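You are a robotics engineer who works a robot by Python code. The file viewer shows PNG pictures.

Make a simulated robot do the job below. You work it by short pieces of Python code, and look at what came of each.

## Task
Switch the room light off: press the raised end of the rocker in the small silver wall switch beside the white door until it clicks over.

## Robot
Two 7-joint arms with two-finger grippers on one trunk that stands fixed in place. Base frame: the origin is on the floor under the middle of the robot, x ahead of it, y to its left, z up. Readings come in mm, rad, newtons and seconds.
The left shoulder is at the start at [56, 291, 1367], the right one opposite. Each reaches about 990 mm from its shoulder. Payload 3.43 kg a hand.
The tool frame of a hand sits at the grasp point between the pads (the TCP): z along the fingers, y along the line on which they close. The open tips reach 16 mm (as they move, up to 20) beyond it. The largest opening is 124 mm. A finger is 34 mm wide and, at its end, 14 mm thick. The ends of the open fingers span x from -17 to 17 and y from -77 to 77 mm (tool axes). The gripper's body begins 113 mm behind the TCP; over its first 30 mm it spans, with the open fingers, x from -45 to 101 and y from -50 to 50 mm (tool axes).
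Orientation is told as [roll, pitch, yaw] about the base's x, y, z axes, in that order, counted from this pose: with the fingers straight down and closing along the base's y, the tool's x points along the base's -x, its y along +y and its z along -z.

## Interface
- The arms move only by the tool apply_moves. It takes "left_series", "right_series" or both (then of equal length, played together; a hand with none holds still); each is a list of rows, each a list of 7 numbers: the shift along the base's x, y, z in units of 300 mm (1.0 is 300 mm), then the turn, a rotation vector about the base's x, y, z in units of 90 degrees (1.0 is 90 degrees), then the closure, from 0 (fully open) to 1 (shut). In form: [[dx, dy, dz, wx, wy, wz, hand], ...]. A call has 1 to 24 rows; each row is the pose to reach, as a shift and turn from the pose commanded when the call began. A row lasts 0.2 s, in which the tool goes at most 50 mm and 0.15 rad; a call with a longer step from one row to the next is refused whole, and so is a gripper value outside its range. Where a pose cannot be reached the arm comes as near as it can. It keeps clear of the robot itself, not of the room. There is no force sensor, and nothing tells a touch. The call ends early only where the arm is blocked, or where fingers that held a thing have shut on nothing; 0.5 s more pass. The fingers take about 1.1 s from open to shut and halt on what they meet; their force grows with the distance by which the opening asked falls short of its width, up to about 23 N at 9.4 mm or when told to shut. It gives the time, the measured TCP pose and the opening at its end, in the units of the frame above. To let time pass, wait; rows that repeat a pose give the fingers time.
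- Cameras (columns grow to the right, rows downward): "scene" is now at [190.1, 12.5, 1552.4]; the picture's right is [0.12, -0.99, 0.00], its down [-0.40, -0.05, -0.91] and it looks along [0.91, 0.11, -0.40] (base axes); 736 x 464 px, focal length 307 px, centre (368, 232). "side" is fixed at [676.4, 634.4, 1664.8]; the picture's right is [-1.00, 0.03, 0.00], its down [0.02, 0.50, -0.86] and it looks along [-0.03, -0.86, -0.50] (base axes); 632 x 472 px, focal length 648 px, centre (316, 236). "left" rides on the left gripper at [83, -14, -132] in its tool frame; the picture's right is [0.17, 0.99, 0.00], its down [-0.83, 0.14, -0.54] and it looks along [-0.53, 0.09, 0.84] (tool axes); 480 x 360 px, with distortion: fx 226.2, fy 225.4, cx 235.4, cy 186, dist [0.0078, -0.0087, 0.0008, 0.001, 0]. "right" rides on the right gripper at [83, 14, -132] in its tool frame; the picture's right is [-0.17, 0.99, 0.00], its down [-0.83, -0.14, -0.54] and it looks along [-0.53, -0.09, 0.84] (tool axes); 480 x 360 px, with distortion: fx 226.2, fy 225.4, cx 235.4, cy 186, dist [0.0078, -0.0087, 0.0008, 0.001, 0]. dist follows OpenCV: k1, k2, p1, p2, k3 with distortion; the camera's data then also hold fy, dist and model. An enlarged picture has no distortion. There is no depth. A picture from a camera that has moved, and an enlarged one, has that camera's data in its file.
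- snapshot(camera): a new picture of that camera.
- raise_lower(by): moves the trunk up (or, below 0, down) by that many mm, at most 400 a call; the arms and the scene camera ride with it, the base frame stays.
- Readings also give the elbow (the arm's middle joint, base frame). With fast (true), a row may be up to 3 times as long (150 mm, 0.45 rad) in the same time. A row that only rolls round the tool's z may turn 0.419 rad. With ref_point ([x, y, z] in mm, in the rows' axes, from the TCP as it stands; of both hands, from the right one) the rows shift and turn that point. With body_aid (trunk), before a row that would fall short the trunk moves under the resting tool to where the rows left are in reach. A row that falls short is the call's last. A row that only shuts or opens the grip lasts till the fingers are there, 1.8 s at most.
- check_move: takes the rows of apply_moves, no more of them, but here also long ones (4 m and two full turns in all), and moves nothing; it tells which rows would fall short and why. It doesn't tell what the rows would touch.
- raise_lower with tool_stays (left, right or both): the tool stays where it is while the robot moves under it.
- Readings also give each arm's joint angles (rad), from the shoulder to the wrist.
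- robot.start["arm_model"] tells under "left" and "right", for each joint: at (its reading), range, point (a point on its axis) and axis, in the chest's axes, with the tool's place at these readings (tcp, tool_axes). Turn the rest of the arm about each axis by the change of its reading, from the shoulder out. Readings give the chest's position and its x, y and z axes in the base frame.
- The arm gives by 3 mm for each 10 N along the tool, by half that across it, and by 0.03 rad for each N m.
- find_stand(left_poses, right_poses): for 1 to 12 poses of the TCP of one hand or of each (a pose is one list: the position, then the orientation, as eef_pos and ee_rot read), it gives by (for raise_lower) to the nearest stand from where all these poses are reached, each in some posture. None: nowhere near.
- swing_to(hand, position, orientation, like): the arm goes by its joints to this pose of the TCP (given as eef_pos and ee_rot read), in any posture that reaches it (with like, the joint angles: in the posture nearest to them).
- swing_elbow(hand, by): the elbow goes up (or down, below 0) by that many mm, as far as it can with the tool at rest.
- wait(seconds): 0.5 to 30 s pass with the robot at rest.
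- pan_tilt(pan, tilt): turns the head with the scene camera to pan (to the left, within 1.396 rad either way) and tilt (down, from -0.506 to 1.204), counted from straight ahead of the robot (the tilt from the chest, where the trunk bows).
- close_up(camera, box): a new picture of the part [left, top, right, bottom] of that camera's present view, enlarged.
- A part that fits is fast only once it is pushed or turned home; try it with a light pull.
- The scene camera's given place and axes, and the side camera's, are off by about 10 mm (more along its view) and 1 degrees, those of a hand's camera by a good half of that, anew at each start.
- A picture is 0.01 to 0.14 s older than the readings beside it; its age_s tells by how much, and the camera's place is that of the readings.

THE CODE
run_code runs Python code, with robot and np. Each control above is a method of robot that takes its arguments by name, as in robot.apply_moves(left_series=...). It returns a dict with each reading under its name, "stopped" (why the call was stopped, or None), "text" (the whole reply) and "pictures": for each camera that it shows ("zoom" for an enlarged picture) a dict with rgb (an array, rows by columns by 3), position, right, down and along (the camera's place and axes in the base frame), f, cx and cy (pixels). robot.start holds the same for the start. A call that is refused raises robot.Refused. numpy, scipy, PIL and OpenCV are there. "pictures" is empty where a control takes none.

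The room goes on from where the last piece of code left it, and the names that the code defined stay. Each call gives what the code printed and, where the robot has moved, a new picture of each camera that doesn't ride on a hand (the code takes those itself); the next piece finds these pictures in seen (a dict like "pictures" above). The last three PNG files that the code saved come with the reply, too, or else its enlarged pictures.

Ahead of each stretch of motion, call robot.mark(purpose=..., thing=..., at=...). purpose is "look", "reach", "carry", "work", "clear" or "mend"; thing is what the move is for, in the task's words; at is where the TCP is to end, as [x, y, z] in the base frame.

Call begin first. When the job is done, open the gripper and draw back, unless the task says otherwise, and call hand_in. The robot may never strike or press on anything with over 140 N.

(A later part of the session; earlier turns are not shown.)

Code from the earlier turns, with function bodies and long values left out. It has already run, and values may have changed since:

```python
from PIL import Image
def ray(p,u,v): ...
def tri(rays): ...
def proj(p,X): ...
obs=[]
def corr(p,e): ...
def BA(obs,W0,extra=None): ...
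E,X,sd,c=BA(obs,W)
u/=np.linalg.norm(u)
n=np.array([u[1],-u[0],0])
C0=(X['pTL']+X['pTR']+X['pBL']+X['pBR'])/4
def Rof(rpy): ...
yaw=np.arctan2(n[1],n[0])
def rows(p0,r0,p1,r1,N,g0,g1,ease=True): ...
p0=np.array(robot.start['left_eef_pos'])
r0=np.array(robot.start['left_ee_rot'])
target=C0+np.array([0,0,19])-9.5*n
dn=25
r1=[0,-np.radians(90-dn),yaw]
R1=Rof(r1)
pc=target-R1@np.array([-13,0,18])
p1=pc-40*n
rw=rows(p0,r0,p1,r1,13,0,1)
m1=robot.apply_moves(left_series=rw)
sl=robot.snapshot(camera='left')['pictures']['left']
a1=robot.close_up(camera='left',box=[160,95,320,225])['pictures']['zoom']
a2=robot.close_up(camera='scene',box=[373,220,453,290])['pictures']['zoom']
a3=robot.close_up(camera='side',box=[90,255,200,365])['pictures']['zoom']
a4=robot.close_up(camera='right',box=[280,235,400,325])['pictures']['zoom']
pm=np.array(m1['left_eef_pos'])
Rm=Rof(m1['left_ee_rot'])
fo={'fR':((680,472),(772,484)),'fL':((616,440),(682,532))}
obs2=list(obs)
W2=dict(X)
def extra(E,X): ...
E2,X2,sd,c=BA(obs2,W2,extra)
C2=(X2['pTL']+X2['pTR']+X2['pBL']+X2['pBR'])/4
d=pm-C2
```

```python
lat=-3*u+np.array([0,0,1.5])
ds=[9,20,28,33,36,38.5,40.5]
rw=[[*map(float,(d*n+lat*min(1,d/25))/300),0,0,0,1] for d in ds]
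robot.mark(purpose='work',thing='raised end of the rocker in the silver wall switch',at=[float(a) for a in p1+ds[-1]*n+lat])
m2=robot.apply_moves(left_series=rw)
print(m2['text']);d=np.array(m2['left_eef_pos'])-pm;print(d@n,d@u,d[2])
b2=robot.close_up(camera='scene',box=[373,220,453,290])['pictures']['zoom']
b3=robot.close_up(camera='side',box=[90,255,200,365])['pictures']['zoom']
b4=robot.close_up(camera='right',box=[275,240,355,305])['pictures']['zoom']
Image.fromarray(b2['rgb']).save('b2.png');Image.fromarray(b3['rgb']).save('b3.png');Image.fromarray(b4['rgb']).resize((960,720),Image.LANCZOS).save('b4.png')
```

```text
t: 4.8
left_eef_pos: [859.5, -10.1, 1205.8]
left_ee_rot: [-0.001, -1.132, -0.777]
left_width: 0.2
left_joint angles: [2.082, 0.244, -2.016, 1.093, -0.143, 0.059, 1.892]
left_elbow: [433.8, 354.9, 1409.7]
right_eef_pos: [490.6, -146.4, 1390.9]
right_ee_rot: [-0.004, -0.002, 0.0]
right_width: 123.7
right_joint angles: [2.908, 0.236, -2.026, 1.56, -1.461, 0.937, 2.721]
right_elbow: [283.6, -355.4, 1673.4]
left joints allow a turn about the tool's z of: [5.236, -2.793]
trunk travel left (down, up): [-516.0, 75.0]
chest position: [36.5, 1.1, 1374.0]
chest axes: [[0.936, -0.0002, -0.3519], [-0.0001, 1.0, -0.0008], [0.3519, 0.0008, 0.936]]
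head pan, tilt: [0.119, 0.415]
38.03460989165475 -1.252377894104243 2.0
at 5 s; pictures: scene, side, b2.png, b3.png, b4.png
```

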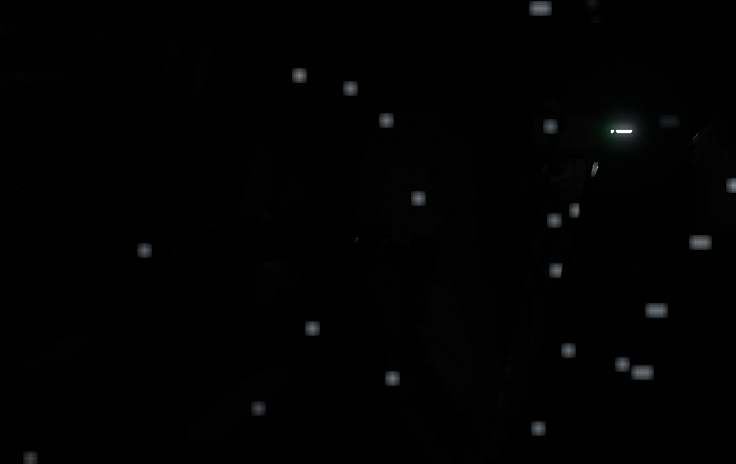

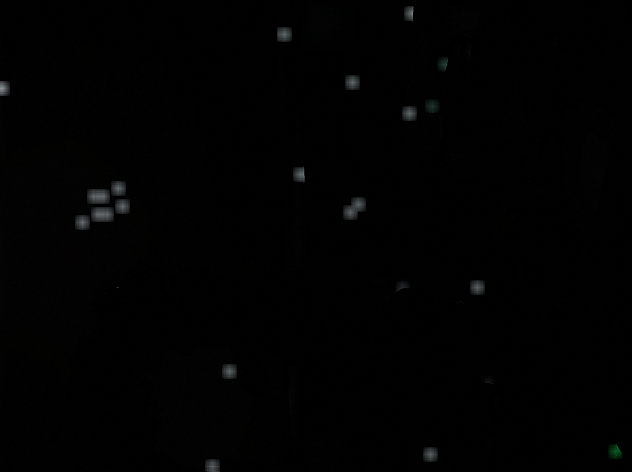

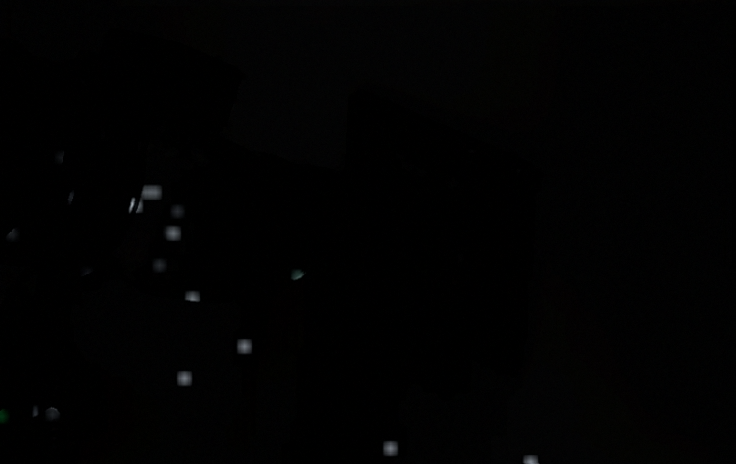

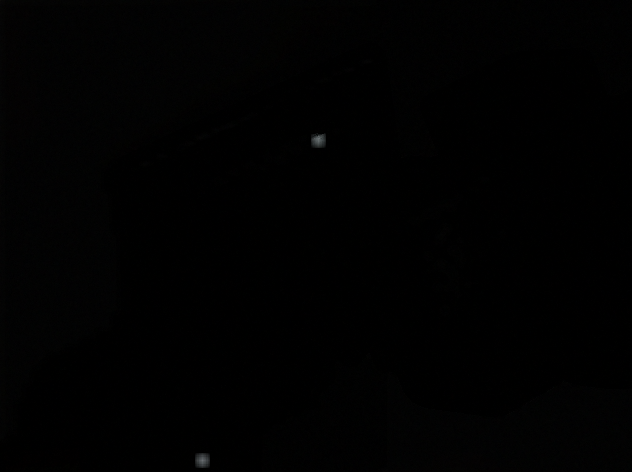

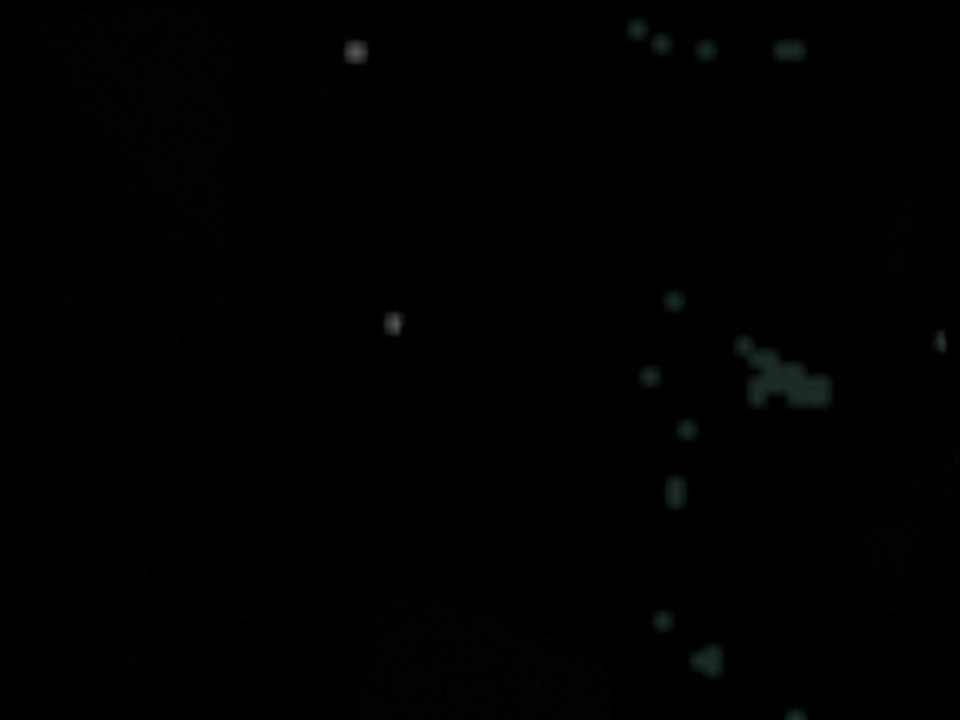

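```python
ds=[10,32,62,95,124,143,150];gs=[1,1,.8,.6,.4,.2,0]
rw=[[*map(float,(-d*n+np.array([0,0,max(0,d-32)*0.25]))/300),0,0,0,g] for d,g in zip(ds,gs)]
ck=robot.check_move(left_series=rw)['text'];print(ck)
if 'every row is in reach' in ck:
    robot.mark(purpose='clear',thing='silver wall switch',at=[float(a) for a in p1+40.5*n+lat+300*np.array(rw[-1][:3])])
    m3=robot.apply_moves(left_series=rw);print(m3['text'])
    import cv2
    c2=robot.close_up(camera='scene',box=[383,220,463,290])['pictures']['zoom']
    c3=robot.close_up(camera='side',box=[80,250,190,365])['pictures']['zoom']
    for nm,p in (('c2',c2),('c3',c3)):
        g=cv2.GaussianBlur(p['rgb'].astype(np.float32).mean(2),(0,0),1.5);print(g.mean())
        Image.fromarray(np.clip(g/max(1e-3,np.percentile(g,97))*230,0,255).astype(np.uint8)).save(nm+'.png')
```

```text
every row is in reach
t: 6.6
left_eef_pos: [757.1, 93.5, 1234.6]
left_ee_rot: [0.008, -1.138, -0.789]
left_width: 124.3
left_joint angles: [2.25, 0.639, -2.066, 1.674, -0.148, -0.106, 1.864]
left_elbow: [372.4, 495.2, 1455.3]
right_eef_pos: [490.6, -147.1, 1389.5]
right_ee_rot: [-0.002, 0.0, 0.0]
right_width: 123.7
right_joint angles: [2.909, 0.236, -2.026, 1.56, -1.463, 0.939, 2.719]
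right_elbow: [281.7, -350.0, 1674.1]
left joints allow a turn about the tool's z of: [5.061, -1.396]
trunk travel left (down, up): [-516.0, 75.0]
chest position: [37.2, 0.2, 1372.1]
chest axes: [[0.9352, 0.0001, -0.3542], [-0.0001, 1.0, 0.0], [0.3542, 0.0001, 0.9352]]
head pan, tilt: [0.119, 0.415]
1.6006874
1.4870499
at 7 s; pictures: scene, side, c2.png, c3.png
```

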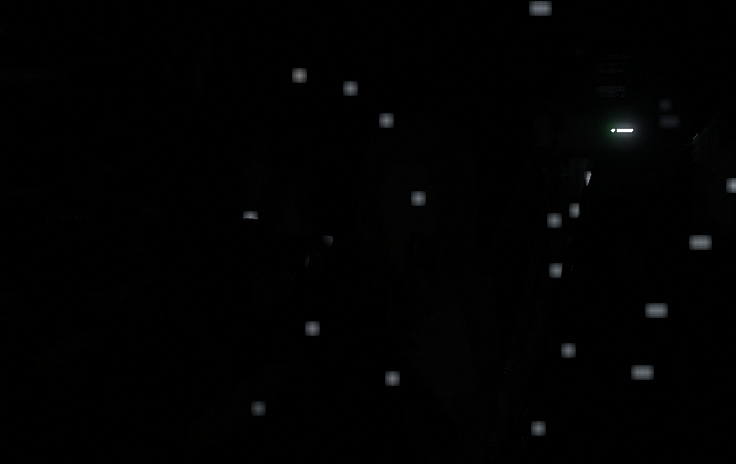

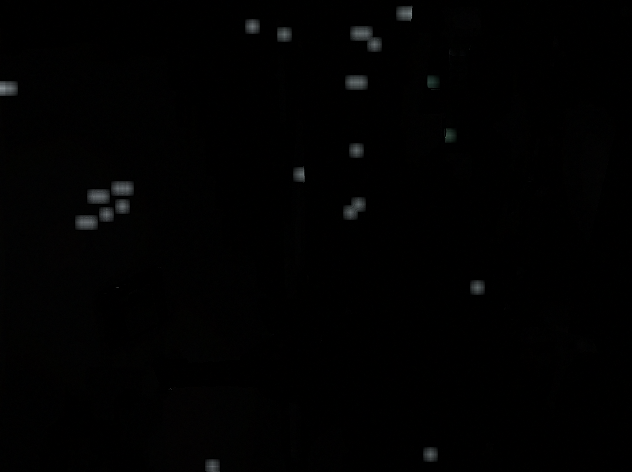

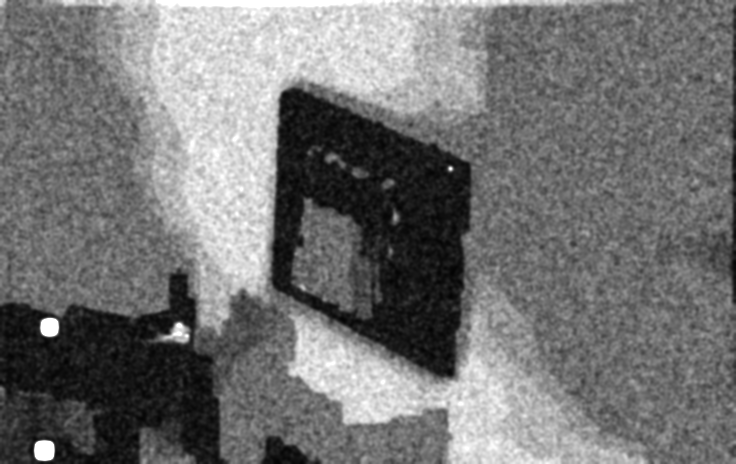

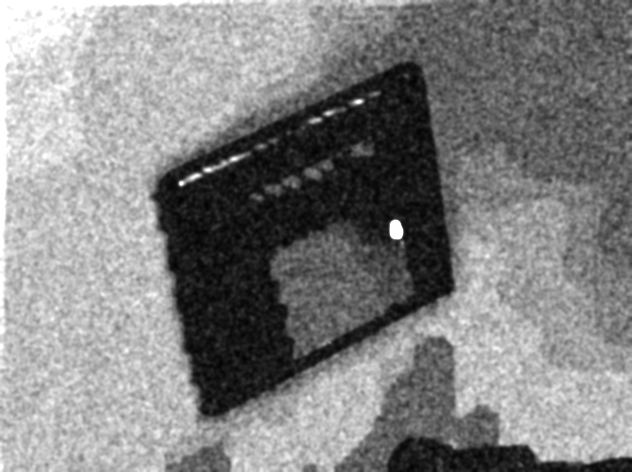

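Request:
hand_in()

```text
Handed in.
```

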